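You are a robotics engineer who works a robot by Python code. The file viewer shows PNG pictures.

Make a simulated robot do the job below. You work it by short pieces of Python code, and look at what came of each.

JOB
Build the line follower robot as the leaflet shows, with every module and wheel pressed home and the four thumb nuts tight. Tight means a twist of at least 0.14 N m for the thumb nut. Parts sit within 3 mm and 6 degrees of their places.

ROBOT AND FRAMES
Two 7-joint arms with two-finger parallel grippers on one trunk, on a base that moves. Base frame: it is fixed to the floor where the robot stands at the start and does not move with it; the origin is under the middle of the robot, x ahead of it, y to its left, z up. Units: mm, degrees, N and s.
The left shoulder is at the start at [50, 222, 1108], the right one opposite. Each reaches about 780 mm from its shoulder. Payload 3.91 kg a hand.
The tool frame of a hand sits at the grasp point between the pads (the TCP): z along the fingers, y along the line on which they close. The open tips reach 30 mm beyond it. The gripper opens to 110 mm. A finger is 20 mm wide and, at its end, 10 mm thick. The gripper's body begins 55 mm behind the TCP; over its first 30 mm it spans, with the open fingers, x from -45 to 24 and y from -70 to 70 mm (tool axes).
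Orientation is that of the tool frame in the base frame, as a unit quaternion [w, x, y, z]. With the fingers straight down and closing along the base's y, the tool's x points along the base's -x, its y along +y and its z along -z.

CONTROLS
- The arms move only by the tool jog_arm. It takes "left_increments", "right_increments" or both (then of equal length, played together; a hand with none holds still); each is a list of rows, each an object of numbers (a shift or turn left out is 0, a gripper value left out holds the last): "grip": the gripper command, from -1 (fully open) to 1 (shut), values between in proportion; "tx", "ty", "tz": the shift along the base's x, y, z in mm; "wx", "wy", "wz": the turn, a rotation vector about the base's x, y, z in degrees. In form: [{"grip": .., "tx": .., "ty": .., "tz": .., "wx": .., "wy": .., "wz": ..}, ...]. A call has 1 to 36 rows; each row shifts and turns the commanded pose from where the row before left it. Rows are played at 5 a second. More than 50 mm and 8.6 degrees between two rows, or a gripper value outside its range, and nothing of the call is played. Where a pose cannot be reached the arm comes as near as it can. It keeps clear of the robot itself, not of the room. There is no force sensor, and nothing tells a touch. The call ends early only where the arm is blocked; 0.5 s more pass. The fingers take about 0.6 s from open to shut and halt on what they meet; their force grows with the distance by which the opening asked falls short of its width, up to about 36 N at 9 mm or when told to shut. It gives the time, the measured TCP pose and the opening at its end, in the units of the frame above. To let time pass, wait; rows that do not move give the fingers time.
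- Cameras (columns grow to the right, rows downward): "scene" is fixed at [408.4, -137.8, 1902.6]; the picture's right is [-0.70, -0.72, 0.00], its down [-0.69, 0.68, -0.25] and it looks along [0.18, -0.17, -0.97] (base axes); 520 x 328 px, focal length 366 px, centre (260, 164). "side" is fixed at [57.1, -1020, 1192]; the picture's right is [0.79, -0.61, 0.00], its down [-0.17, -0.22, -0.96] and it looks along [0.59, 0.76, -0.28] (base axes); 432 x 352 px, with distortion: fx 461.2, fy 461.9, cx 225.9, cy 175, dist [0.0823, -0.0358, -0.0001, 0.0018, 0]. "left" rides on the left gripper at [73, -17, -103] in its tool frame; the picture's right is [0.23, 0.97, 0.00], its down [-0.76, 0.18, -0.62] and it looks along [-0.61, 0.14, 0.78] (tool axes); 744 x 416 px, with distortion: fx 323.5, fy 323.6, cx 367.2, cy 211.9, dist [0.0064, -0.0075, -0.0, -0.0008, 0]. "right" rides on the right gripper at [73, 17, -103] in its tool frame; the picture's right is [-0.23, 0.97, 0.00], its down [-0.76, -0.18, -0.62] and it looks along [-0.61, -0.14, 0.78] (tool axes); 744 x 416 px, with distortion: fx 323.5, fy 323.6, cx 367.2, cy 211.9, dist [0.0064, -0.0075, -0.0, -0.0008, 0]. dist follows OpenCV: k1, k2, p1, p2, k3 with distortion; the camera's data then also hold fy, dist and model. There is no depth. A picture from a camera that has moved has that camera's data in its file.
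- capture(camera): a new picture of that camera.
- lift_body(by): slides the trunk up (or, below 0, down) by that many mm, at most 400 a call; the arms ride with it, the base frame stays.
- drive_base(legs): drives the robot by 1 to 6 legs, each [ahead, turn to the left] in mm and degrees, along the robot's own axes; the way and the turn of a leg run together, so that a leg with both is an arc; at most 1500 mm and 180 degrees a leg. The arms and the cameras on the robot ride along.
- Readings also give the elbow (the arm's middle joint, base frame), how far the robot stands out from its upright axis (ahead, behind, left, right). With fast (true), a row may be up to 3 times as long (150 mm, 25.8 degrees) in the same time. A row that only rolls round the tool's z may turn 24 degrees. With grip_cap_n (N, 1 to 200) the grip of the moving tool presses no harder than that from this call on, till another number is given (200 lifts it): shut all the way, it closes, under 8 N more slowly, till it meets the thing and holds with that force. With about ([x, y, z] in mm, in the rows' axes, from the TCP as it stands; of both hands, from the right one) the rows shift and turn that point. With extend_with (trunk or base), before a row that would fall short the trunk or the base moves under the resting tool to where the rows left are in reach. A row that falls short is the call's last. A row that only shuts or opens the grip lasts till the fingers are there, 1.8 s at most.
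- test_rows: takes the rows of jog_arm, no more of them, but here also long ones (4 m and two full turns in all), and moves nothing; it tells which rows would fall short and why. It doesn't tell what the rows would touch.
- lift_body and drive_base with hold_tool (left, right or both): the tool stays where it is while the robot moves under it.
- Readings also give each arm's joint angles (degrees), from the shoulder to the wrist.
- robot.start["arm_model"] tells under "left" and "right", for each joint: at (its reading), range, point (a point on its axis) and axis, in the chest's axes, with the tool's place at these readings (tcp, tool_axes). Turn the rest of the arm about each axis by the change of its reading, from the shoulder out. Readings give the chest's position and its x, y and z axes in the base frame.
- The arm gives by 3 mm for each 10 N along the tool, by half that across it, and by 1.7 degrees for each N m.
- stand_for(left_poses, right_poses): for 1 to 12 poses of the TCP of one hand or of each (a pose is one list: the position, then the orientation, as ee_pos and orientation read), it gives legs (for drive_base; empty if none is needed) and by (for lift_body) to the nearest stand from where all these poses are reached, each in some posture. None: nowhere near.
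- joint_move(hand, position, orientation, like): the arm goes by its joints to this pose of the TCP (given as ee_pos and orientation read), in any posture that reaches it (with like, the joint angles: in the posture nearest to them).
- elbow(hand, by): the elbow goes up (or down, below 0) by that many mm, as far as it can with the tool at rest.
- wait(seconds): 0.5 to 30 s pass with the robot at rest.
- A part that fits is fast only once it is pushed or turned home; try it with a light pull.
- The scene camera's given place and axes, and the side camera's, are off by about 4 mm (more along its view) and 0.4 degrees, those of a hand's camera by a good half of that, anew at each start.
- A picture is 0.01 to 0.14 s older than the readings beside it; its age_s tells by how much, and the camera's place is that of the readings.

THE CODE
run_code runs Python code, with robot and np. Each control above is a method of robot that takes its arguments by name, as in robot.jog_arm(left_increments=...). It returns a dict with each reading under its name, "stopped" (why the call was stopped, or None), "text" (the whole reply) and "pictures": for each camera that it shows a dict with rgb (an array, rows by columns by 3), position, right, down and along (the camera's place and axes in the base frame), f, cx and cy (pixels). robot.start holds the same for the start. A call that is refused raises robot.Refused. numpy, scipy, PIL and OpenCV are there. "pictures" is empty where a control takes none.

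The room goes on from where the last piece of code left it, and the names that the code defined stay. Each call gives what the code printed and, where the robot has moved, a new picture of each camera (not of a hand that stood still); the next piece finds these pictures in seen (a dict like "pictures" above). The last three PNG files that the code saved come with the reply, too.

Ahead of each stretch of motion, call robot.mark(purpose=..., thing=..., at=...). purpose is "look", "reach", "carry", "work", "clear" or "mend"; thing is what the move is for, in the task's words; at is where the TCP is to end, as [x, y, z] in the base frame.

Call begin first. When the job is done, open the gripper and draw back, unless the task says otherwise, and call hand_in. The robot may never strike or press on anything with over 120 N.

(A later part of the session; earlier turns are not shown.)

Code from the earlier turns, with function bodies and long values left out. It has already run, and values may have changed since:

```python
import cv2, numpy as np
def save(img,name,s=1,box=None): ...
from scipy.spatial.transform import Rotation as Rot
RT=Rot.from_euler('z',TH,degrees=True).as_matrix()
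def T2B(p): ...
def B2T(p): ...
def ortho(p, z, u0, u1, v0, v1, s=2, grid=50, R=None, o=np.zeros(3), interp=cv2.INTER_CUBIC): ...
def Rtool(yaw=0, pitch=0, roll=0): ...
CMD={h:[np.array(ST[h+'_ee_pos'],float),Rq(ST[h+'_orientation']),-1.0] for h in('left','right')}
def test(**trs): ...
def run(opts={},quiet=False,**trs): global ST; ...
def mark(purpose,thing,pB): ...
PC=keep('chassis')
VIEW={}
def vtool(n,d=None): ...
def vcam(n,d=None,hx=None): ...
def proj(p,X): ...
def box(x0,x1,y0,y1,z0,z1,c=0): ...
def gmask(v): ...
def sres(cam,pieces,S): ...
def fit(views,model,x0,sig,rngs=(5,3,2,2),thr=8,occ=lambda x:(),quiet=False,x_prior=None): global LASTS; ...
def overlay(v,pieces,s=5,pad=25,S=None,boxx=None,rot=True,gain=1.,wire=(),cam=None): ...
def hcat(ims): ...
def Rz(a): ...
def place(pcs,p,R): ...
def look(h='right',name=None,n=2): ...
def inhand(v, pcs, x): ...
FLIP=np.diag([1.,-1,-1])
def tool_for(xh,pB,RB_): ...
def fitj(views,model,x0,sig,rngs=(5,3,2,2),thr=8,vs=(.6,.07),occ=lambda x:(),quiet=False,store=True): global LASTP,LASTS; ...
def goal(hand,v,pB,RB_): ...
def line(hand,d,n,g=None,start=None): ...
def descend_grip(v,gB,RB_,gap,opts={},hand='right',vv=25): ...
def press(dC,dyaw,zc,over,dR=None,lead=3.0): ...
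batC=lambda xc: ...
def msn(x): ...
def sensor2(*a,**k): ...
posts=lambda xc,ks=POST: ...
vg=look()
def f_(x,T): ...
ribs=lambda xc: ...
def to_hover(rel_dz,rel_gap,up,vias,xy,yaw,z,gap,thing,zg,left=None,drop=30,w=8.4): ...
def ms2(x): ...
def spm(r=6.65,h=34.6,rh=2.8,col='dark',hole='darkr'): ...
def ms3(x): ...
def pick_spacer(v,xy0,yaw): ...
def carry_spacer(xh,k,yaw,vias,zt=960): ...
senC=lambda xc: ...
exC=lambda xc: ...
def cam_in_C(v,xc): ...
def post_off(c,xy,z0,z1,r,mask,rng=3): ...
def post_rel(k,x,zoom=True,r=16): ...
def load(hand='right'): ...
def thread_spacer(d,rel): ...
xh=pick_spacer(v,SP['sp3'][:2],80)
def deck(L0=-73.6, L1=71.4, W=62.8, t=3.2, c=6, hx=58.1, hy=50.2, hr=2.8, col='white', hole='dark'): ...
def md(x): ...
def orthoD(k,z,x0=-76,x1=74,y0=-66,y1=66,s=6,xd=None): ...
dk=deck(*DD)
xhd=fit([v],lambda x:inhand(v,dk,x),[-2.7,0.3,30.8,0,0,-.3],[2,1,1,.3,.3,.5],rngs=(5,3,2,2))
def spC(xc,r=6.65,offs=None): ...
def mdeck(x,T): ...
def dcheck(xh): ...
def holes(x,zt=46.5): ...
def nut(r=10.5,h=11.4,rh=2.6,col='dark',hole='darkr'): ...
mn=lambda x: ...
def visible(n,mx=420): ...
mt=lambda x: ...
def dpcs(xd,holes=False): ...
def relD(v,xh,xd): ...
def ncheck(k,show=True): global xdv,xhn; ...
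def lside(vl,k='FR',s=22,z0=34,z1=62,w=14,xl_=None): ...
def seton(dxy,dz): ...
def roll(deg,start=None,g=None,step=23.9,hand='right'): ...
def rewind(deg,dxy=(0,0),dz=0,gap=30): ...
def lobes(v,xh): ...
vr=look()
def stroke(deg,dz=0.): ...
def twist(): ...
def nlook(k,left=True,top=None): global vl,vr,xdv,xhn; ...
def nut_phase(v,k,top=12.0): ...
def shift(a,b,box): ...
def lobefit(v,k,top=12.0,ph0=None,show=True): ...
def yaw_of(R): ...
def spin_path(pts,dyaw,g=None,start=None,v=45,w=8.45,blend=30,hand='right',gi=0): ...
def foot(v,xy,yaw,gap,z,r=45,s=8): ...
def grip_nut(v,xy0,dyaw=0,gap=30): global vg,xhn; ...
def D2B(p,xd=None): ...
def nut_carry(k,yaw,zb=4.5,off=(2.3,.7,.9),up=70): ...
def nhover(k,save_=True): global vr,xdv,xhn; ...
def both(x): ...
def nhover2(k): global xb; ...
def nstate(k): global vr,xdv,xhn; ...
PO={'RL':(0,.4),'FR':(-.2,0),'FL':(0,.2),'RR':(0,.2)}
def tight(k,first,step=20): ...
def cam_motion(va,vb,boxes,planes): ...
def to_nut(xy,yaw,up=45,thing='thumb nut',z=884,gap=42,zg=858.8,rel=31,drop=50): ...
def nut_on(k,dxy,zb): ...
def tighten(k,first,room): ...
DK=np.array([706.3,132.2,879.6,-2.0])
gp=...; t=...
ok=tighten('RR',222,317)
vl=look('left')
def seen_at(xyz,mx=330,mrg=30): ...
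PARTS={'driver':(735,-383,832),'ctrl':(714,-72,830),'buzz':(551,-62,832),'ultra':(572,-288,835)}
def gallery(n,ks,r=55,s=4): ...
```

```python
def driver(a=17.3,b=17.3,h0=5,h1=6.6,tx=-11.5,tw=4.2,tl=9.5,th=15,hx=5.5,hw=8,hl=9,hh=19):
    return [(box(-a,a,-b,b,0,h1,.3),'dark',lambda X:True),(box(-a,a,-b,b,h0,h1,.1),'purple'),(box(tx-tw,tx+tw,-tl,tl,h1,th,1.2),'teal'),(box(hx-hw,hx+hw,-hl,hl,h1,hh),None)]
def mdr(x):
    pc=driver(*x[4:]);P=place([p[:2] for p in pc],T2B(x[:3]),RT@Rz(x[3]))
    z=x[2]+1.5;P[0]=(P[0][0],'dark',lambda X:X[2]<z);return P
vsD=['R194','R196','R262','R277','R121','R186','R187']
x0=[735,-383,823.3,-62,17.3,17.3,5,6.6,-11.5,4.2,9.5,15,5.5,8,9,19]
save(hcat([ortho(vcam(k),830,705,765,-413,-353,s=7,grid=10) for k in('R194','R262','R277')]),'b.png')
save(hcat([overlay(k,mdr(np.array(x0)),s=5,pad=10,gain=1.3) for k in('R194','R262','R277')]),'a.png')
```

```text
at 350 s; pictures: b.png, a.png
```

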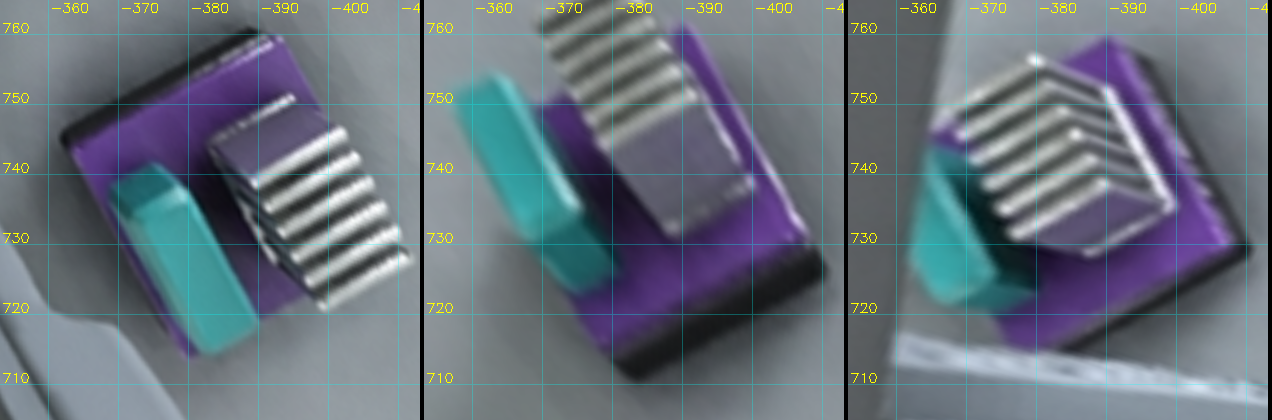

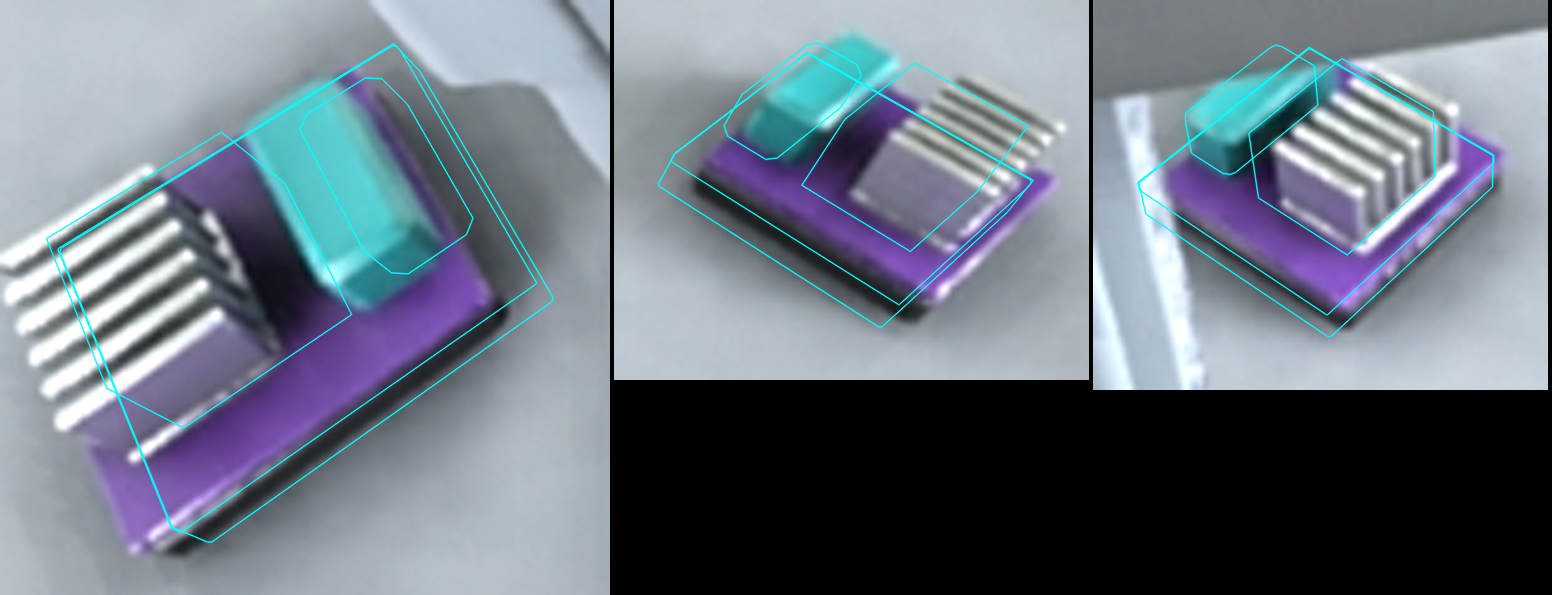

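```python
x0=np.array([737,-385.7,823.3,-63,17.0,17.0,5,6.8,-10.8,4.2,10.5,16,6.,7,9,20.5])
vsD=['R194','R196','R262','R277','R186','R187']
xdr=fitj(vsD,lambda x,T:mdr(x),x0,[3,3,.3,3,1,1,1,1,1,1,1,2,.01,.01,.01,.01],rngs=(6,4,3,2,2),occ=lambda x:[mdr(x)[3][0]],store=True)
save(np.vstack([hcat([overlay(k,mdr(xdr),s=5,boxx=tuple(np.r_[proj(vcam(k),T2B((737,-386,834)))-[55,50],proj(vcam(k),T2B((737,-386,834)))+[55,50]].astype(int)),gain=1.3,S=LASTS[k]) for k in ks]) for ks in(vsD[:3],vsD[3:])]),'a.png')
```

```text
Traceback (most recent call last):
  File "code136", line 3, in <module>
    xdr=fitj(vsD,lambda x,T:mdr(x),x0,[3,3,.3,3,1,1,1,1,1,1,1,2,.01,.01,.01,.01],rngs=(6,4,3,2,2),occ=lambda x:[mdr(x)[3][0]],store=True)
  File "code38", line 13, in fitj
    cams,T,D=st(x);pc=pcs_(x,T);S={v:measure(v,pc[v],rg,thr=thr,cam=cams[v],occ=occ(x)) for v in views}
                                                                                ~~~^^^
  File "code136", line 3, in <lambda>
    xdr=fitj(vsD,lambda x,T:mdr(x),x0,[3,3,.3,3,1,1,1,1,1,1,1,2,.01,.01,.01,.01],rngs=(6,4,3,2,2),occ=lambda x:[mdr(x)[3][0]],store=True)
                                                                                                                ~~~^^^
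  File "code135", line 5, in mdr
    pc=driver(*x[4:]);P=place([p[:2] for p in pc],T2B(x[:3]),RT@Rz(x[3]))
TypeError: driver() takes from 0 to 12 positional arguments but 48 were given
at 350 s; pictures: none, as the robot has not moved
```

```python
xdr=fitj(vsD,lambda x,T:mdr(x),x0,[3,3,.3,3,1,1,1,1,1,1,1,2,.01,.01,.01,.01],rngs=(6,4,3,2,2),occ=lambda x:[mdr(x[:16])[3][0]],store=True)
def cbox(k,p,rx=55,ry=50):
    u,w=proj(vcam(k),T2B(p)).round().astype(int);u=int(np.clip(u,rx,744-rx));w=int(np.clip(w,ry,416-ry));return (u-rx,w-ry,u+rx,w+ry)
save(np.vstack([hcat([overlay(k,mdr(xdr),s=5,boxx=cbox(k,(737,-386,834)),gain=1.3,S=LASTS[k]) for k in ks]) for ks in(vsD[:3],vsD[3:])]),'a.png')
```

```text
fitj [ 736.88 -385.27  823.91  -61.39   16.92   16.84    5.28    6.87  -11.47    4.52   10.91   16.23    6.      7.      9.     20.5 ] {'R194': (120, 0.06, array([-0.  ,  0.85, -0.43,  0.02, -0.  , -0.  ])), 'R196': (141, 0.09, array([-0.15,  0.04, -0.66,  0.02,  0.01,  0.01])), 'R262': (84, 0.27, array([-0.94, -0.26, -0.24,  0.  ,  0.  , -0.01])), 'R277': (65, 0.15, array([ 0.11, -0.5 , -0.36, -0.01, -0.  , -0.01])), 'R186': (99, 0.14, array([ 0.28,  0.3 , -0.23, -0.  , -0.01, -0.01])), 'R187': (106, 0.17, array([ 0.54, -0.35,  0.13,  0.  , -0.  , -0.02]))}
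at 350 s; pictures: a.png
```

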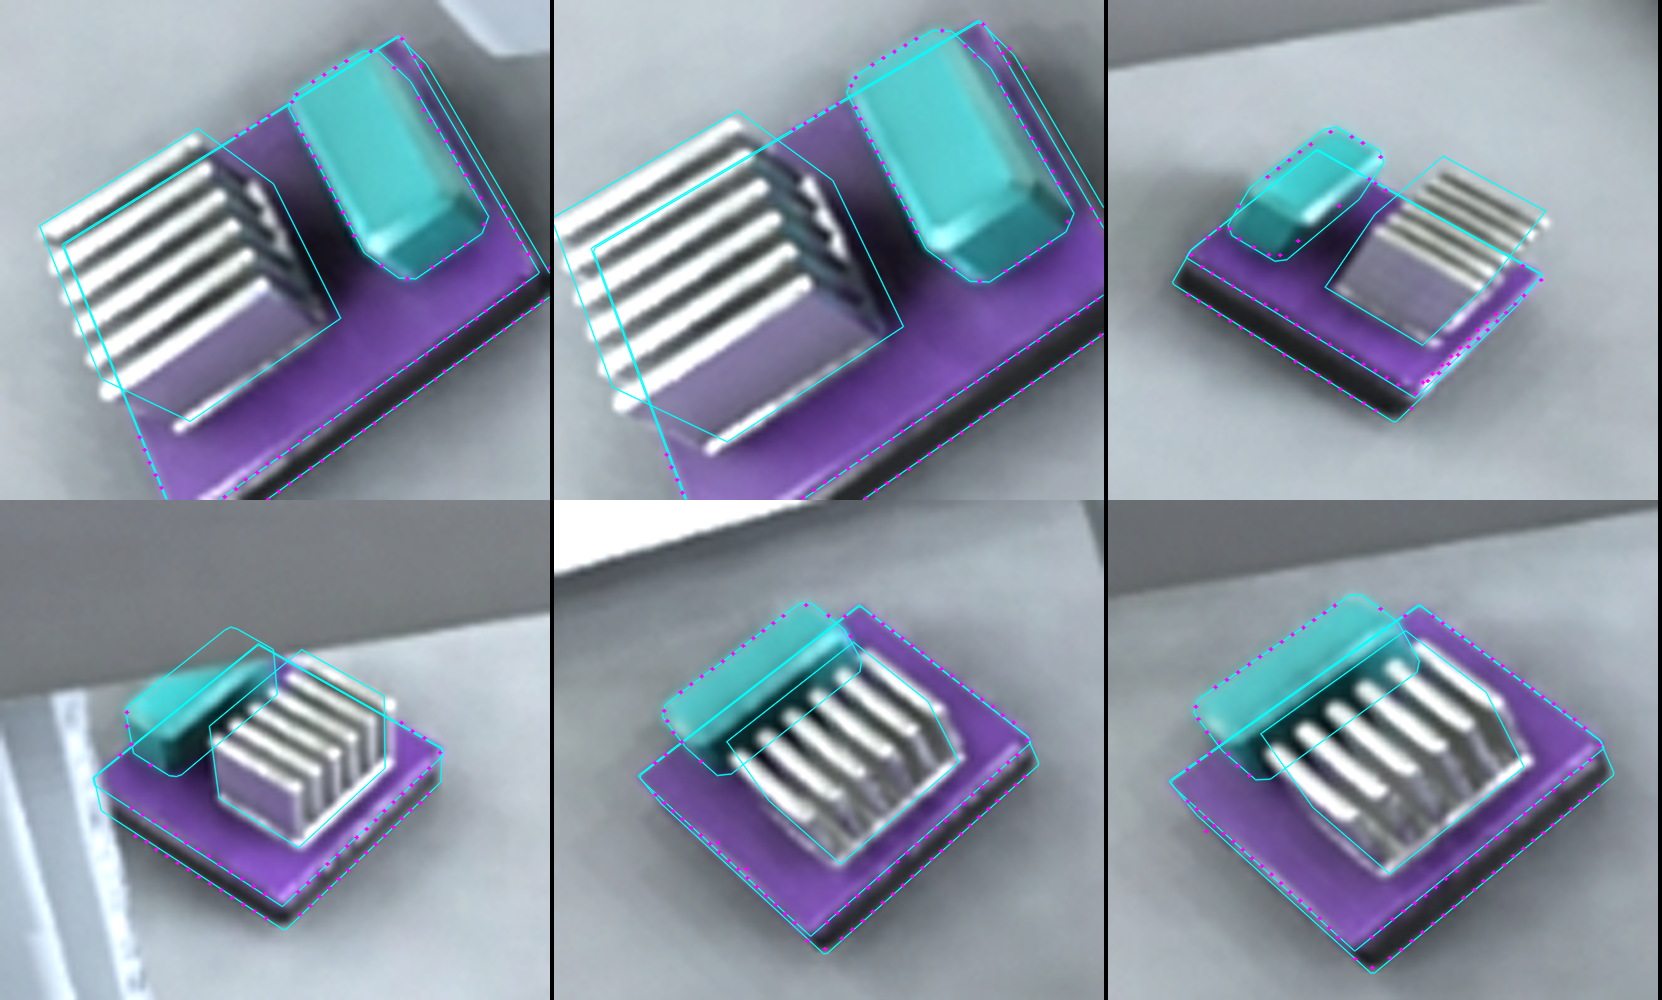

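```python
DV={}
for k in ['R208','R212','R220','R236','R238','R247','R257','R261','R264','R265','R275','R279','R287','R290','R272','R243']:
    xd=fit([k],dpcs,np.r_[DK[:3],-1.5,0,0],[3,3,.8,2.5,.12,.12],rngs=(10,8,5,3,2,2),thr=6,quiet=True)
    e=np.median(np.abs(sres(vcam(k),dpcs(xd),LASTS[k])));DV[k]=xd;print(k,xd.round(2),len(LASTS[k]),round(e,2))
for k in('R196','R203'):
    xh_=fit([k],lambda x:inhand(k,dk,x),xhd,[2,1,1,.3,.3,.5],rngs=(3,2,2),quiet=True);P,R=vtool(k)
    Rd=RT.T@R@Rot.from_rotvec(xh_[3:],degrees=True).as_matrix()@FLIP;e=Rot.from_matrix(Rd).as_euler('xyz',degrees=True);DV[k]=np.r_[B2T(P+R@xh_[:3]),e[2],e[0],e[1]]
def Rdk(xd): return RT@Rz(xd[3])@Rot.from_rotvec([xd[4],xd[5],0],degrees=True).as_matrix()
def dortho(k,z,box_,s,xd=None,grid=0):
    xd=DV[k] if xd is None else xd;c=vcam(k)
    im=ortho(c,z,*box_,s=s,grid=grid,R=Rdk(xd),o=T2B(xd[:3]))
    c2=dict(c);c2['rgb']=np.repeat((255*(gmask(k)==0)).astype(np.uint8)[...,None],3,2)
    m=ortho(c2,z,*box_,s=s,grid=0,R=Rdk(xd),o=T2B(xd[:3]))[...,0]>250
    return im,m
def composite(z,box_,s):
    acc=0;W=0;gs=0
    for k in DV:
        im,m=dortho(k,z,box_,s);g=im.astype(float).mean(2);m&=g>120
        bg=cv2.GaussianBlur(g*m,(0,0),3*s)/(cv2.GaussianBlur(m*1.,(0,0),3*s)+1e-6)
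        m=cv2.erode(m.astype(np.uint8),np.ones((2*s,2*s)))>0
        acc=acc+(g-bg)*m;W=W+m
    return acc/np.maximum(W,1)
def gridded(a,box_,s,step=5,gain=6):
    im=np.repeat(np.clip(128+a*gain,0,255).astype(np.uint8)[...,None],3,2);x0,x1,y0,y1=box_;ov=im.copy()
    for x in np.arange(np.ceil(x0/step)*step,x1,step): r=int(round((x1-x)*s-.5));cv2.line(ov,(0,r),(im.shape[1],r),(0,255,255),1)
    for y in np.arange(np.ceil(y0/step)*step,y1,step): c=int(round((y1-y)*s-.5));cv2.line(ov,(c,0),(c,im.shape[0]),(0,255,255),1)
    im=cv2.addWeighted(ov,.25,im,.75,0)
    for x in np.arange(np.ceil(x0/step)*step,x1,step): cv2.putText(im,'%g'%x,(2,int((x1-x)*s)-2),0,.45,(255,255,0),1)
    for y in np.arange(np.ceil(y0/step)*step,y1,step): cv2.putText(im,'%g'%y,(int((y1-y)*s)+2,12),0,.45,(255,255,0),1)
    return im
bx=(-73,63,-48,48);CP=composite(3.8,bx,11);save(gridded(CP,bx,11),'a.png')
```

```text
R208 [705.72 133.25 879.66  -0.69   0.05  -0.08] 178 0.05
R212 [706.36 132.94 879.4   -1.11  -0.1   -0.14] 227 0.05
R220 [706.02 133.82 880.27  -1.17  -0.05  -0.08] 216 0.06
R236 [706.42 132.19 879.99  -2.94  -0.07   0.05] 212 0.05
R238 [706.53 131.92 879.59  -2.23   0.05  -0.06] 222 0.05
R247 [707.12 131.53 880.04  -1.99  -0.     0.  ] 200 0.05
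R257 [706.02 133.7  880.4   -1.72  -0.44  -0.2 ] 247 0.07
R261 [706.69 134.4  879.87  -1.48  -0.07  -0.1 ] 277 0.09
R264 [706.83 134.09 880.21  -1.49  -0.08  -0.11] 203 0.06
R265 [707.22 132.7  879.1   -1.45   0.04  -0.04] 180 0.07
R275 [704.74 132.32 879.3   -2.38  -0.02  -0.05] 146 0.05
R279 [706.44 131.82 879.7   -2.2   -0.07   0.03] 214 0.06
R287 [706.36 131.78 879.67  -1.68  -0.04   0.06] 190 0.12
R290 [705.74 131.74 879.6   -2.36  -0.04  -0.04] 164 0.03
R272 [706.96 131.67 879.65  -1.95   0.07  -0.03] 149 0.08
R243 [705.75 132.43 880.04  -1.89  -0.5    0.07] 117 0.09
at 350 s; pictures: a.png
```

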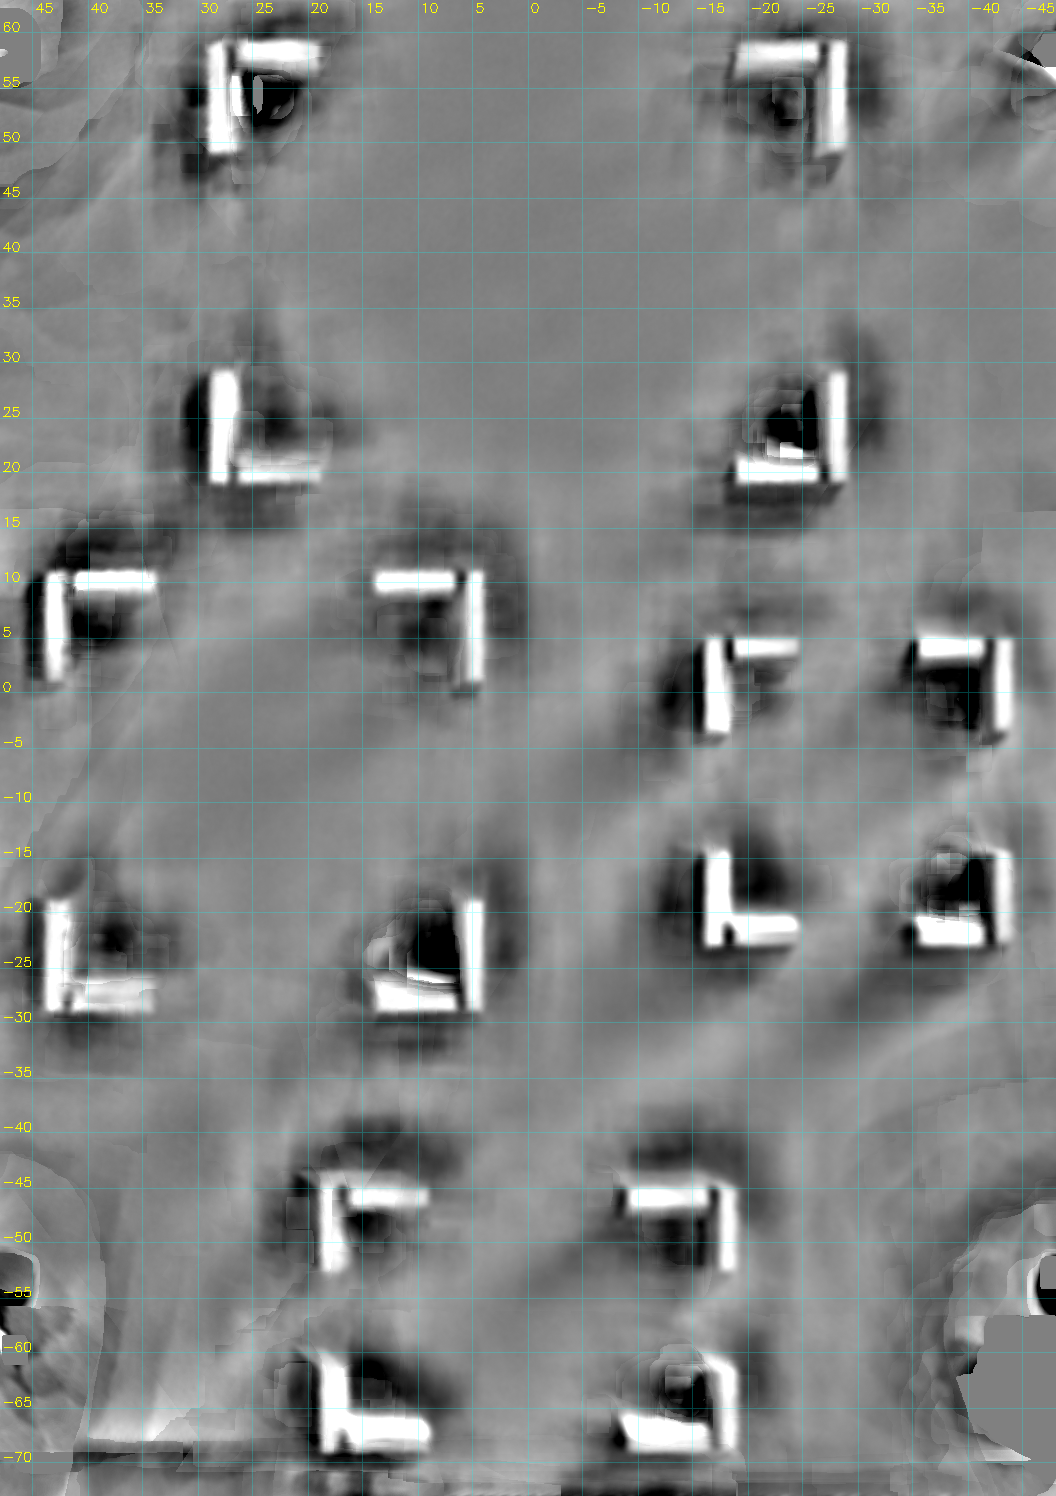

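```python
SEAT={'driver':(-8.9,23.95),'ctrl':(39.15,0.05),'buzz':(-9.0,-30.0),'ultra':(-56.9,0.)}
DRV=xdr[4:].copy();DRV[8:]=[7.,7.,9.,20.]
def drv_pcs():
    pc=driver(*DRV);return [(pc[0][0],'dark'),pc[1],pc[2],pc[3]]
gxy=xdr[:2]+Rz(xdr[3])[:2,:2]@[5.5,0]
v=to_nut(gxy,xdr[3],thing='driver',z=890,gap=34,zg=861.2,up=50,drop=45)
def fit_tray(v,pcs,x0,occ_i=(),low=True,sig=(3,3,.3,3),show=True):
    def m(x):
        P=place(pcs,T2B(x[:3]),RT@Rz(x[3]));z=x[2]+1.5
        if low: P[0]=(P[0][0],P[0][1],lambda X:X[2]<z)
        return P
    x=fit([v],m,x0,sig,rngs=(6,4,3,2,2),occ=lambda x:[m(x)[i][0] for i in occ_i])
    if show: save(overlay(v,m(x),s=6,pad=25,S=LASTS[v],gain=1.3),'a.png')
    return x
xp=fit_tray(v,drv_pcs(),xdr[:4],occ_i=(3,))
```

```text
every row is in reach 16
right T [ 740.99 -390.64  891.5 ] read-cmd [ 2.98 -0.54  1.5 ] rot [-0.15 -0.06  0.38] gap 33.4 q [60.6, 102.3, -73.8, 74.0, 99.2, -79.7, 68.0]
fit [ 736.97 -384.9   825.69  -61.23] {'R292': (131, 0.17)}
at 354 s; pictures: scene, right, side, a.png
```

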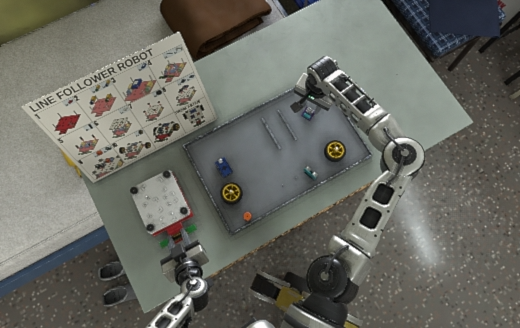

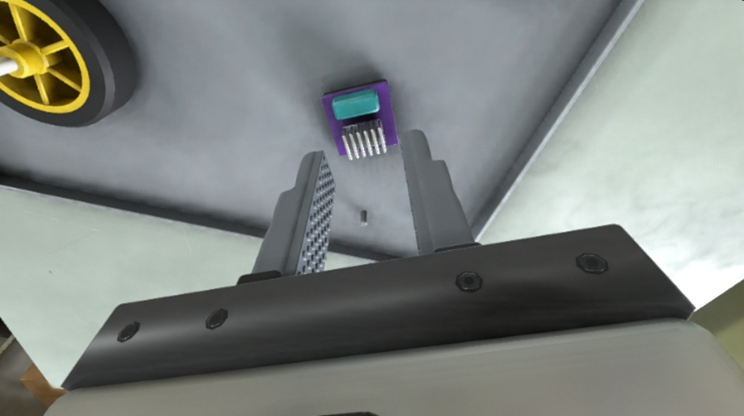

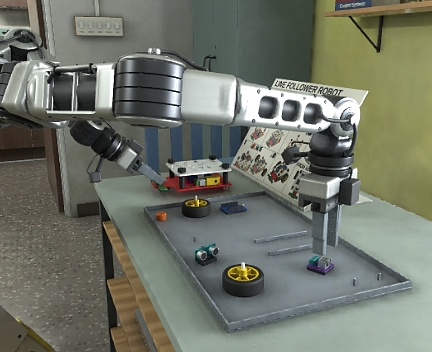

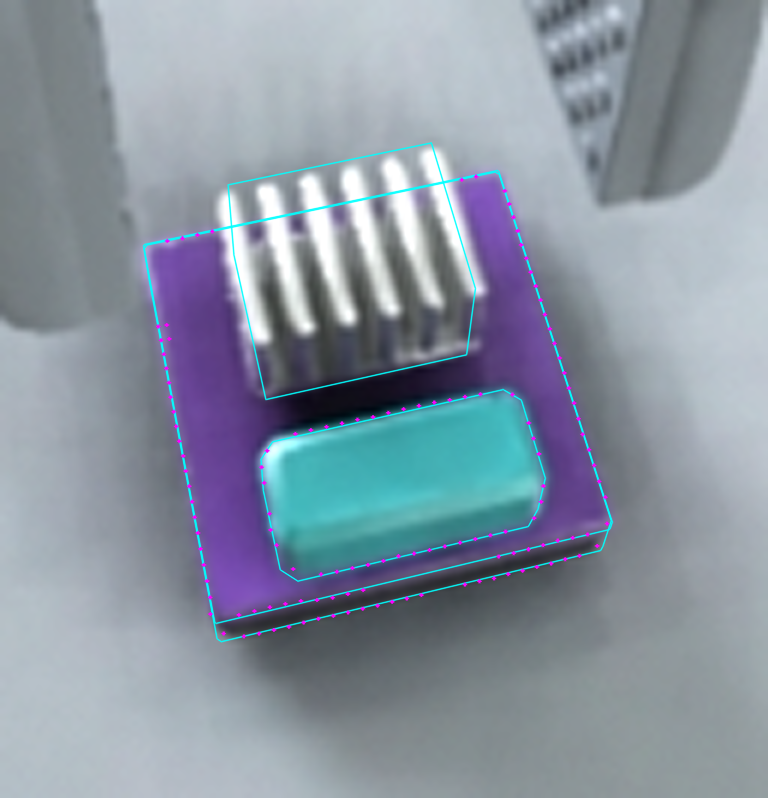

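```python
DRV[:2]=17.0
xp=fit_tray(v,drv_pcs(),np.r_[xp[:2],823.8,xp[3]],occ_i=(3,),sig=(3,3,.02,3),show=False)
def mod_pick(v,xp,pcs,gp,dyaw,gap,thing,occ_i=(),zb=823.8):
    """gp: tips' centre in the part's frame; dyaw: tool yaw minus part yaw"""
    global xh,PC,vg,ROT,OCC
    Rp=RT@Rz(xp[3]);gB=T2B(xp[:3])+Rp@np.array(gp,float)+[0,0,30];Rg=Rtool(xp[3]+dyaw)
    pg,Rc=goal('right',v,gB,Rg);mark('reach',thing,gB)
    Rc=Rtool(yaw_of(Rc))
    descend_grip(v,gB,Rc,gap,opts={'grip_cap_n':200})
    vg=look();ROT=180-dyaw;OCC=occ_i
    PC=place(pcs,np.zeros(3),Rz(ROT));P,R=vtool(vg)
    x0=np.r_[(T2B(np.r_[xp[:2],zb])-P)@R,0,0,0];x0[2]=P[2]-zb
    xh=fit_hand(vg,x0,[2,1.5,.05,.1,.1,1],rngs=(5,3,2,2));print('tcp',B2T(P))
def hand_model(v,x,low=True):
    P=inhand(v,PC,x)
    if low: z=P[0][0][:,2].min()+1.5;P[0]=(P[0][0],P[0][1],lambda X:X[2]<z)
    return P
def fit_hand(v,x0,sig,rngs=(3,2,2),show=True):
    x=fit([v],lambda x:hand_model(v,x),x0,sig,rngs=rngs,occ=lambda x:[inhand(v,PC,x)[i][0] for i in OCC])
    if show: save(overlay(v,inhand(v,PC,x),s=6,pad=25,S=LASTS[v],gain=1.3),'a.png')
    return x
mod_pick(v,xp,drv_pcs(),(5.5,0,7.1),0,30,'motor driver',occ_i=(3,))
```

```text
fit [ 737.1  -385.58  823.8   -61.28] {'R292': (129, 0.2)}
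right T [ 739.72 -389.32  860.8 ] read-cmd [2.94 0.8  0.92] rot [-0.15 -0.06  0.38] gap 19.3 q [58.9, 101.2, -77.8, 73.8, 100.9, -74.2, 68.4]
fit [ 4.91 -0.04 37.81 -0.02  0.05 -0.13] {'R293': (112, 0.2)}
tcp [ 740.29 -389.85  861.62]
at 356 s; pictures: scene, right, side, a.png
```

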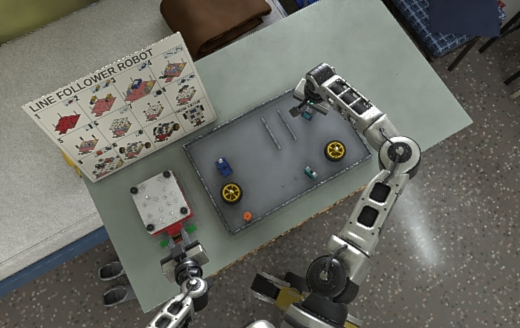

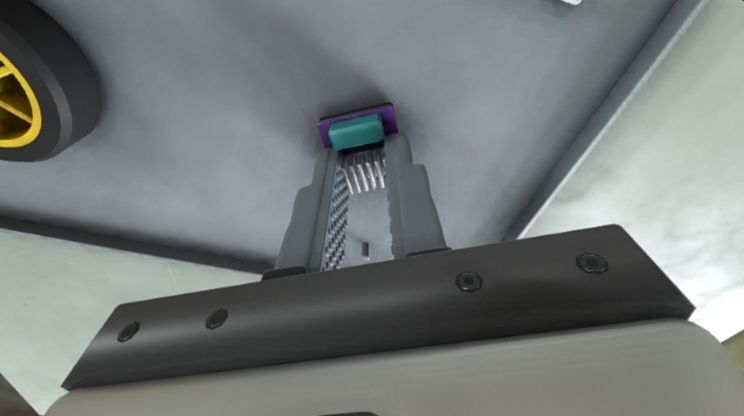

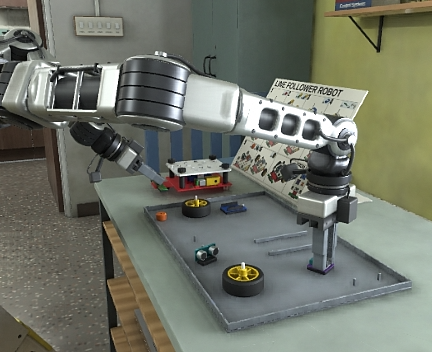

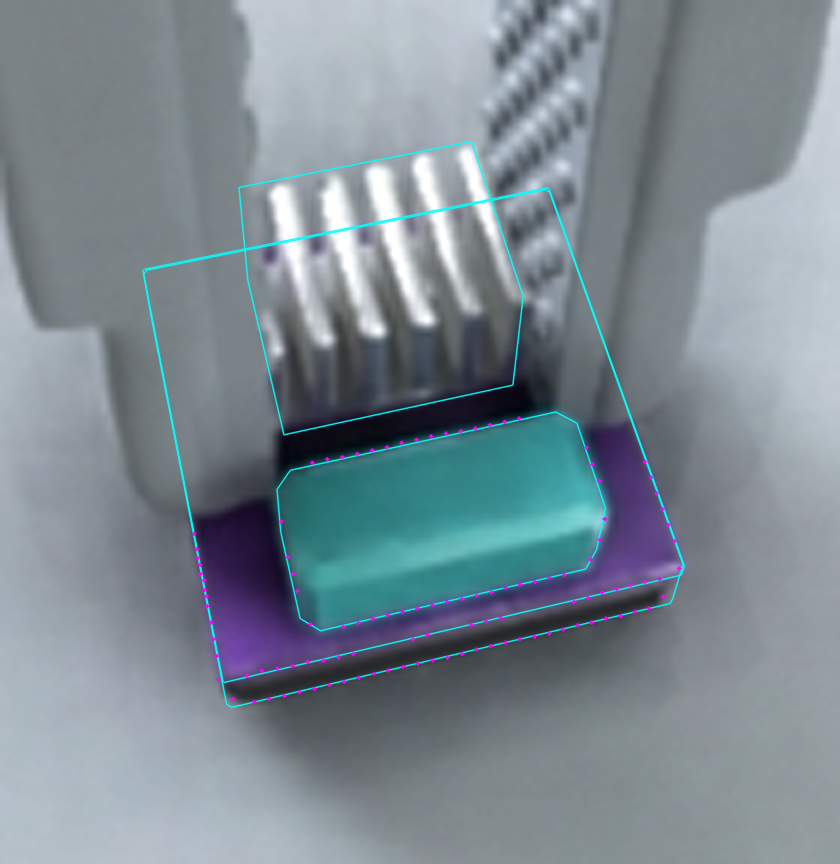

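```python
DK=np.array([706.1,131.9,879.7,-2.05])
def mod_carry(name,thing,zb=8,off=(2.2,.6,2.2),ztr=908,turn=None):
    Rp=RT@Rz(DK[3]-ROT)
    p,R=tool_for(xh,D2B((*SEAT[name],zb)),Rp);hov=p-T2B(off);p0,R0,_=CMD['right'];dy=(yaw_of(R)-yaw_of(R0)+180)%360-180 if turn is None else turn
    zt=ztr+xh[2]
    tr=spin_path([np.r_[p0[:2],zt-8],np.r_[hov[:2],max(zt,hov[2]+18)],hov],dy,blend=26)
    t=test(right=tr)['text'];print(t,len(tr),'yaw',yaw_of(tr[-1][1]));assert 'every row' in t
    mark('carry',thing,p-[0,0,zb]);run(right=tr)
def mod_check(name,zsig=.05,tsig=.15,left=True,bx=(150,0,600,290)):
    global vr,vl,xh,xdv
    vr=look();xh=fit_hand(vr,xh,[2,1,zsig,tsig,tsig,.5],show=False)
    xdv=fit([vr],dpcs,np.r_[DK,0,0],[2,2,.8,1.5,.12,.12],rngs=(8,6,4,2,2),thr=6,occ=lambda x:[p[0] for p in inhand(vr,PC,xh)])
    r,e=relD(vr,xh,xdv);e[2]=(e[2]+ROT+180)%360-180
    print('part-seat',(r[:2]-SEAT[name]).round(2),'bottom',round(r[2],2),'angles',e.round(2),'tcp-cmd',B2T(vtool(vr)[0]-CMD['right'][0]))
    wires=[]
    for n,(a,b) in OUT.items():
        c=SEAT[n];wires.append([D2B((c[0]+sx*a,c[1]+sy*b,3.8),xdv) for sx,sy in((1,1),(1,-1),(-1,-1),(-1,1))])
    save(overlay(vr,dpcs(xdv)+inhand(vr,PC,xh),s=3,boxx=bx,S=LASTS[vr],gain=1.05,wire=wires),'a.png')
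    if left: vl=look('left');save(overlay(vl,[],s=8,boxx=(240,150,430,270),gain=1.15),'b.png')
    return r[:2]-SEAT[name],r[2],e
OUT={'driver':(20,20),'ctrl':(20,29),'buzz':(14,14),'ultra':(12,19)}
mod_carry('driver','motor driver')
o,zb,e=mod_check('driver')
```

```text
every row is in reach 17 yaw -2.17750713242264
right T [703.12 156.04 926.2 ] read-cmd [2.37 0.62 2.89] rot [0.23 0.02 0.33] gap 19.3 q [78.3, 32.4, -67.8, 75.1, 76.1, -102.2, 76.4]
fit [ 4.91 -0.01 37.81 -0.02 -0.01 -0.24] {'R294': (100, 0.09)}
fit [705.76 131.35 880.03  -2.17  -0.1    0.12] {'R294': (228, 0.07)}
part-seat [1.17 0.3 ] bottom 7.81 angles [-0.32  0.13  0.58] tcp-cmd [3.13 0.18 2.31]
at 359 s; pictures: scene, right, side, a.png, b.png
```

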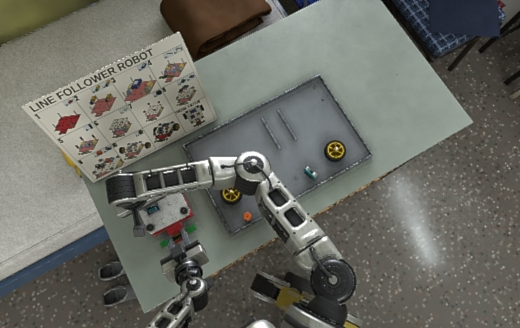

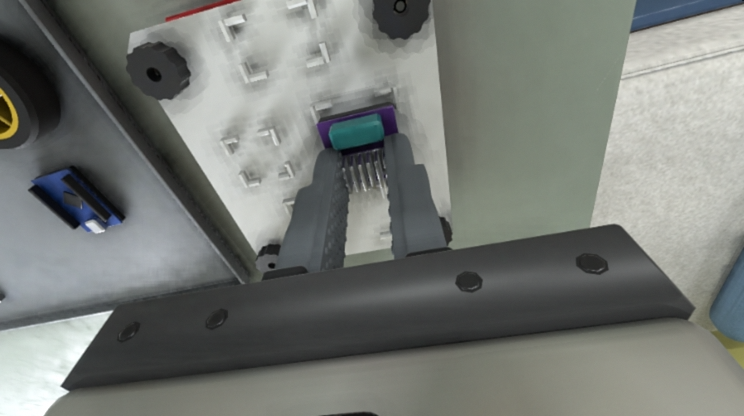

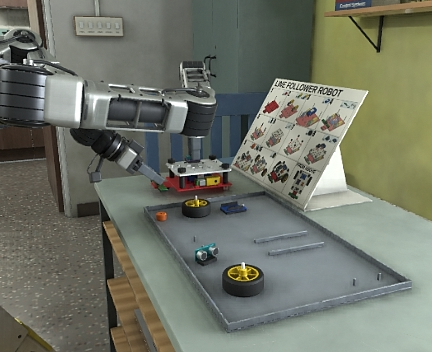

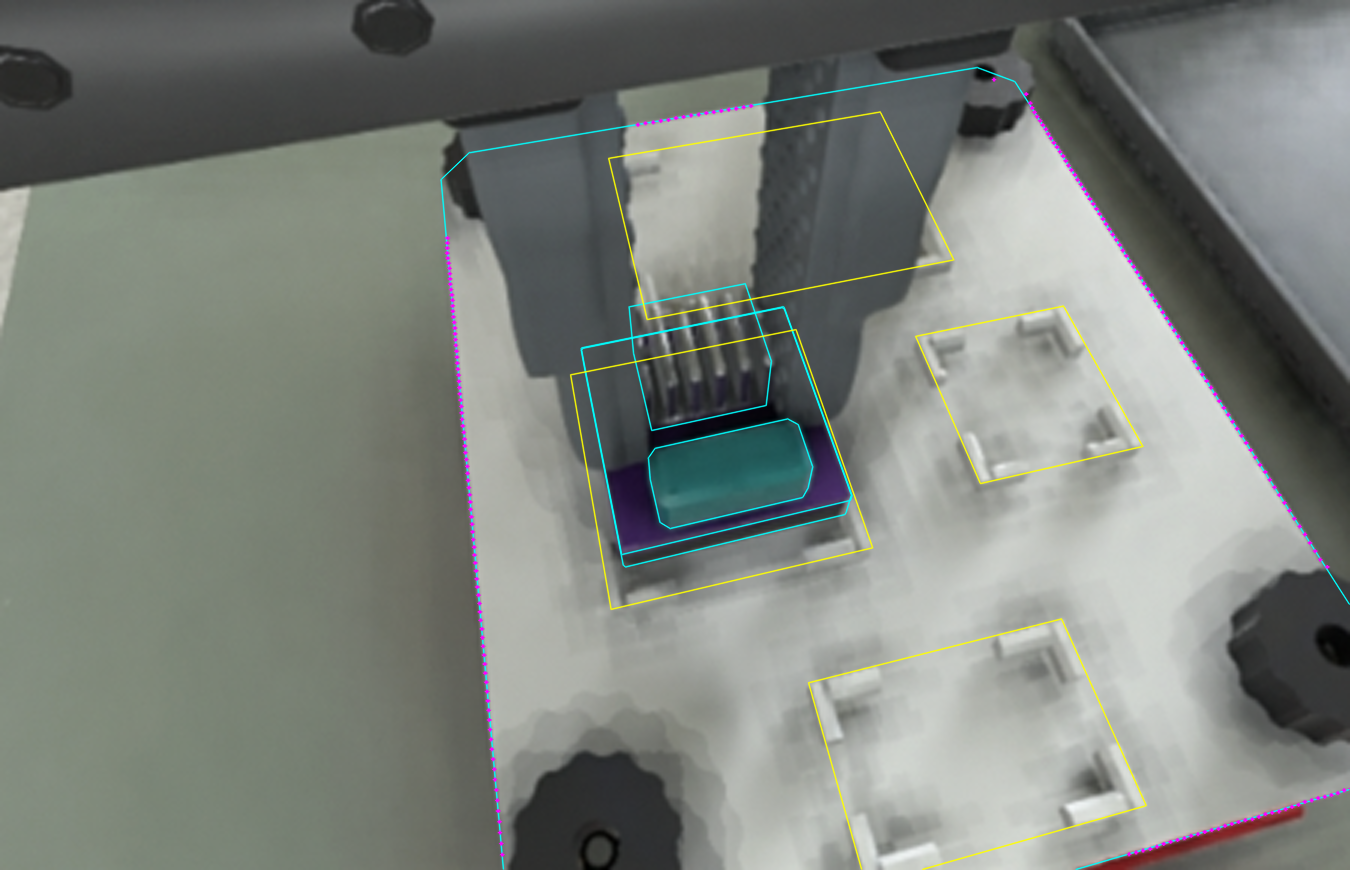

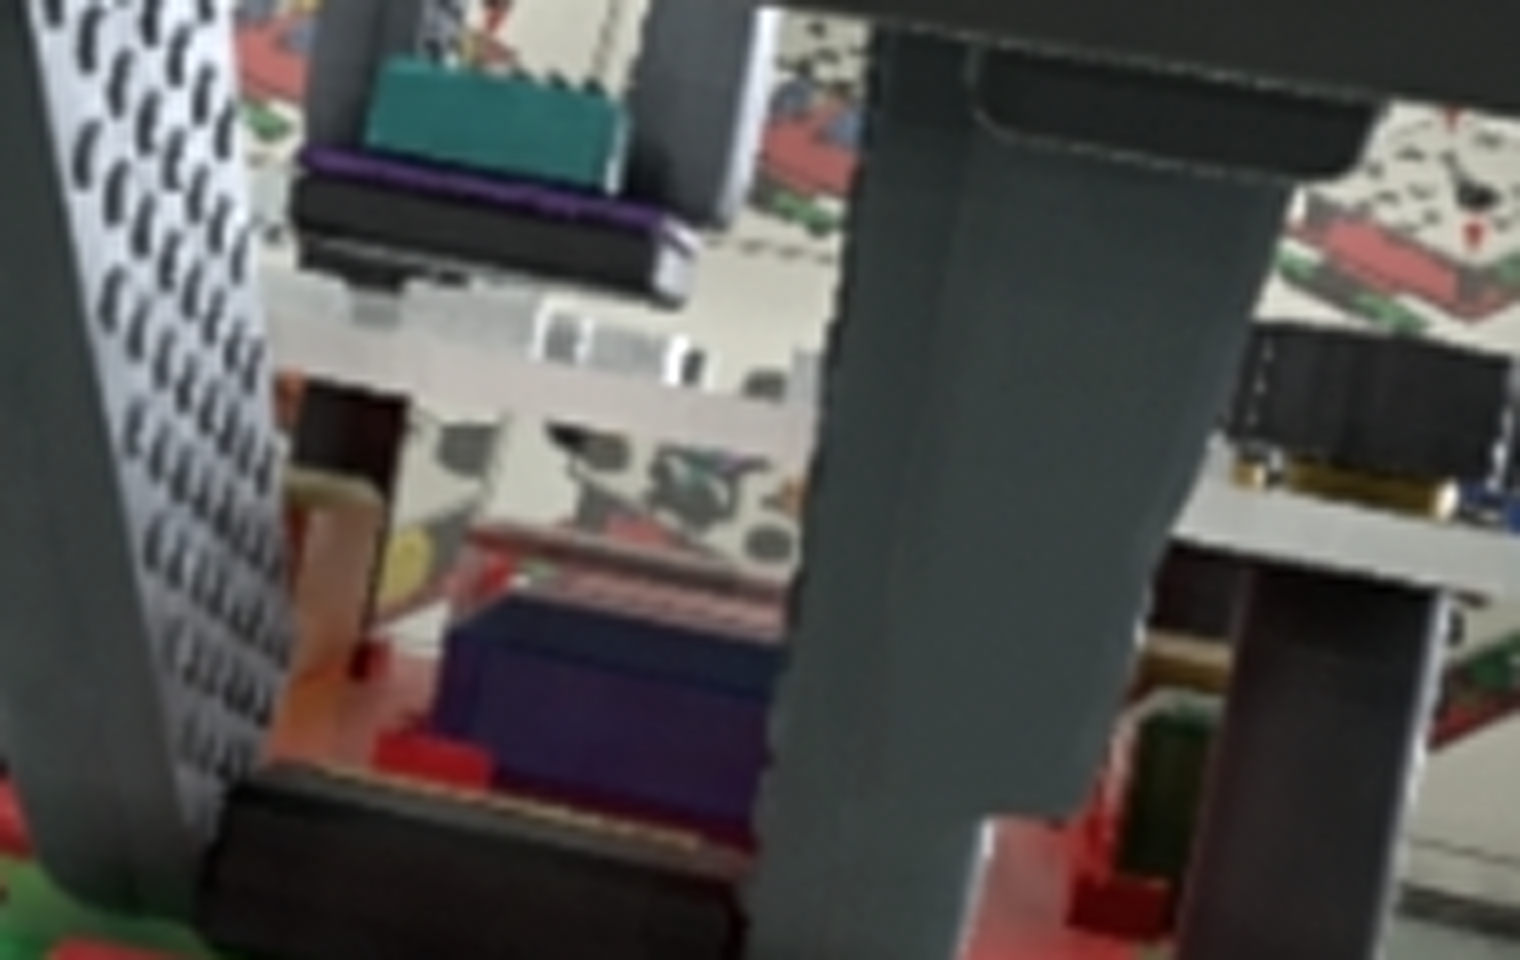

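```python
CH=np.r_[DK[0]-1,DK[1],840.6,DK[3]]
mark('work','motor driver',CMD['right'][0]-[0,0,8])
press((-0.95,-0.3),-0.6,8.2,7.5)
o,zb,e=mod_check('driver',zsig=.5,tsig=.4)
```

```text
right T [703.64 155.25 918.1 ] read-cmd [ 3.85  0.09 10.49] rot [-0.11 -0.01  0.34] gap 19.3 q [77.5, 32.2, -68.0, 74.9, 75.4, -101.8, 76.8]
fit [ 5.06  0.05 37.54 -0.04  0.03 -0.27] {'R296': (104, 0.2)}
fit [706.29 131.61 879.42  -2.25   0.     0.07] {'R296': (224, 0.06)}
part-seat [-0.05  0.03] bottom 0.72 angles [0.11 0.07 0.15] tcp-cmd [ 3.54  0.6  10.08]
at 361 s; pictures: scene, right, side, a.png, b.png
```

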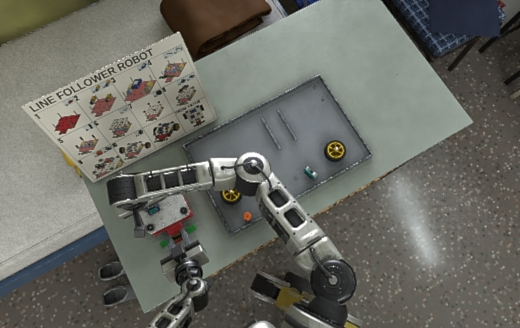

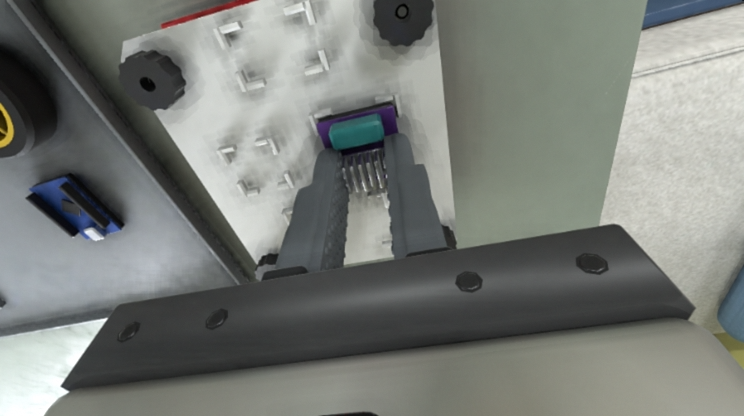

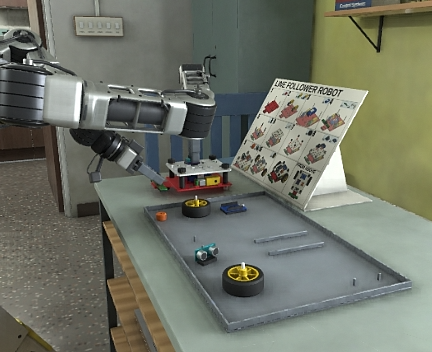

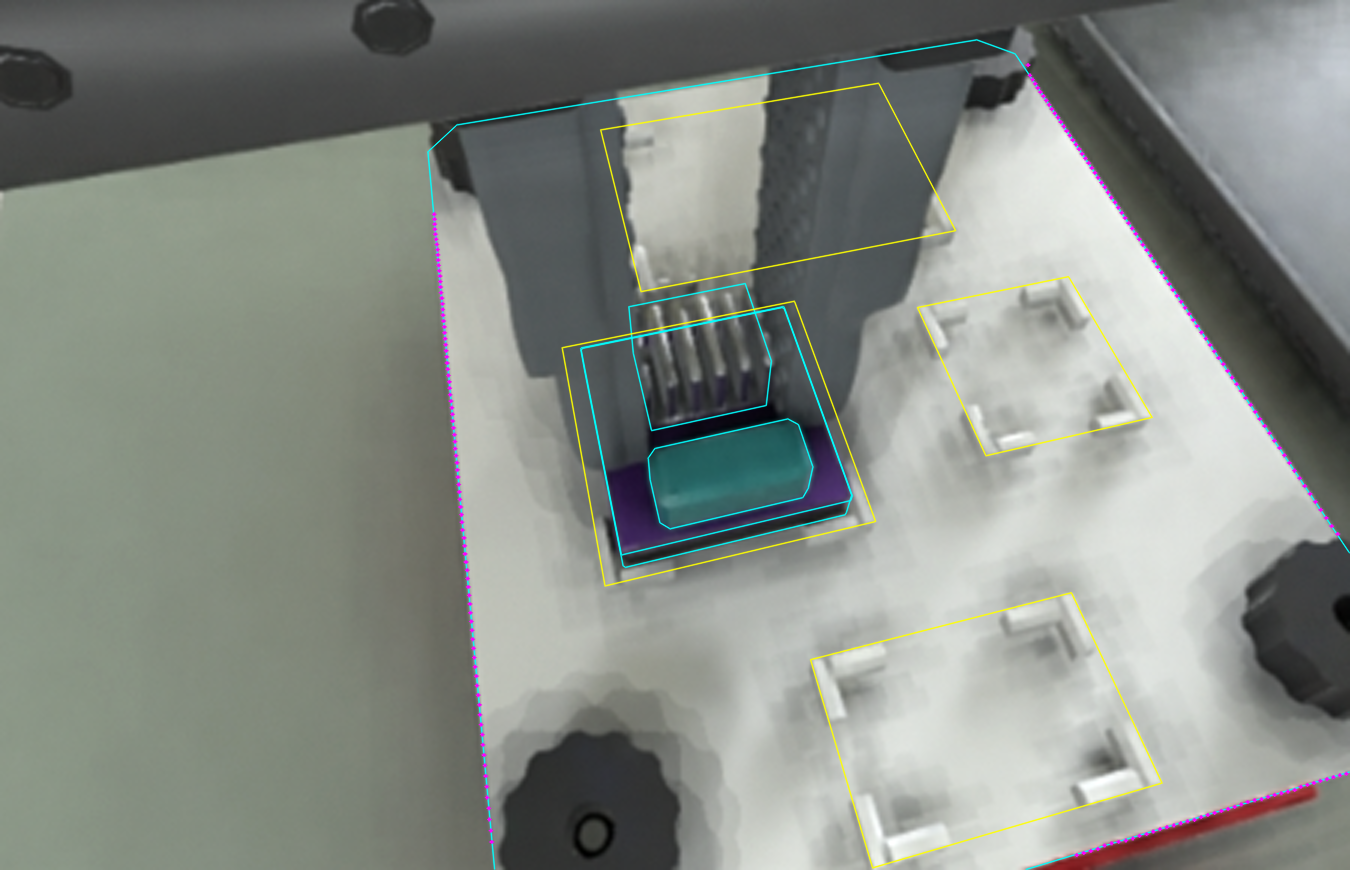

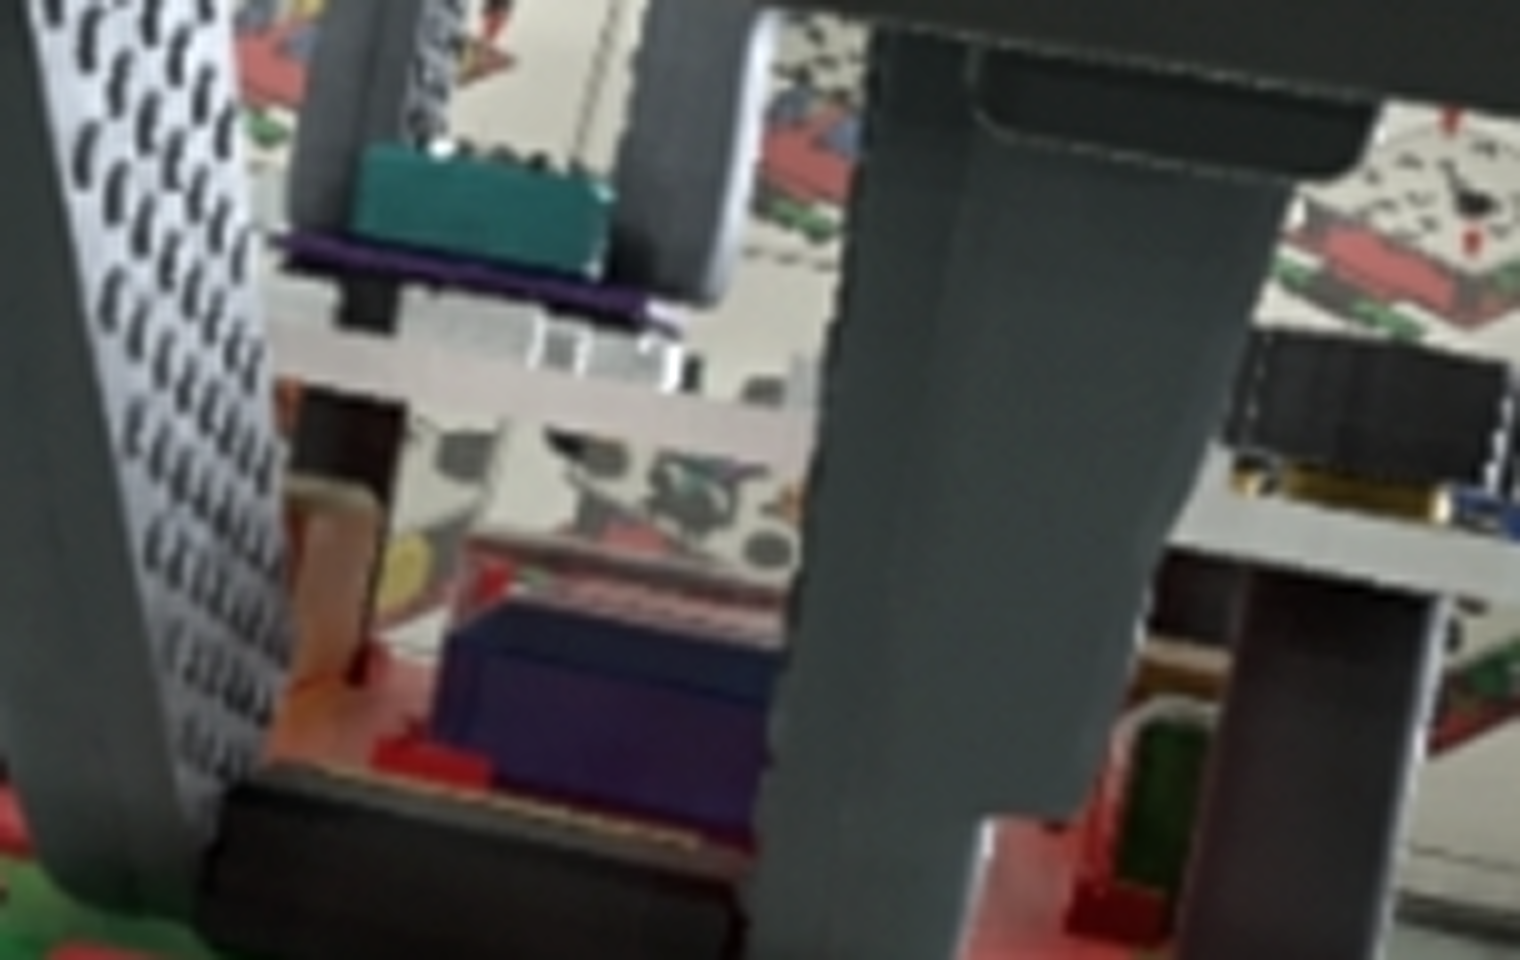

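```python
def pull(up):
    run(right=line('right',(0,0,up),3))
pull(10.2)
o,zb,e=mod_check('driver',zsig=.05,tsig=.3)
```

```text
right T [703.64 155.25 918.1 ] read-cmd [3.85 0.09 0.29] rot [-0.11 -0.01  0.34] gap 19.3 q [77.5, 32.2, -67.8, 75.3, 75.5, -102.0, 77.1]
fit [ 5.06  0.05 37.54 -0.05  0.03 -0.28] {'R298': (103, 0.21)}
fit [706.3  131.66 879.37  -2.23   0.     0.07] {'R298': (225, 0.06)}
part-seat [-0.06  0.01] bottom 0.77 angles [0.15 0.05 0.14] tcp-cmd [ 3.55  0.66 -0.12]
at 362 s; pictures: scene, side, a.png, b.png
```

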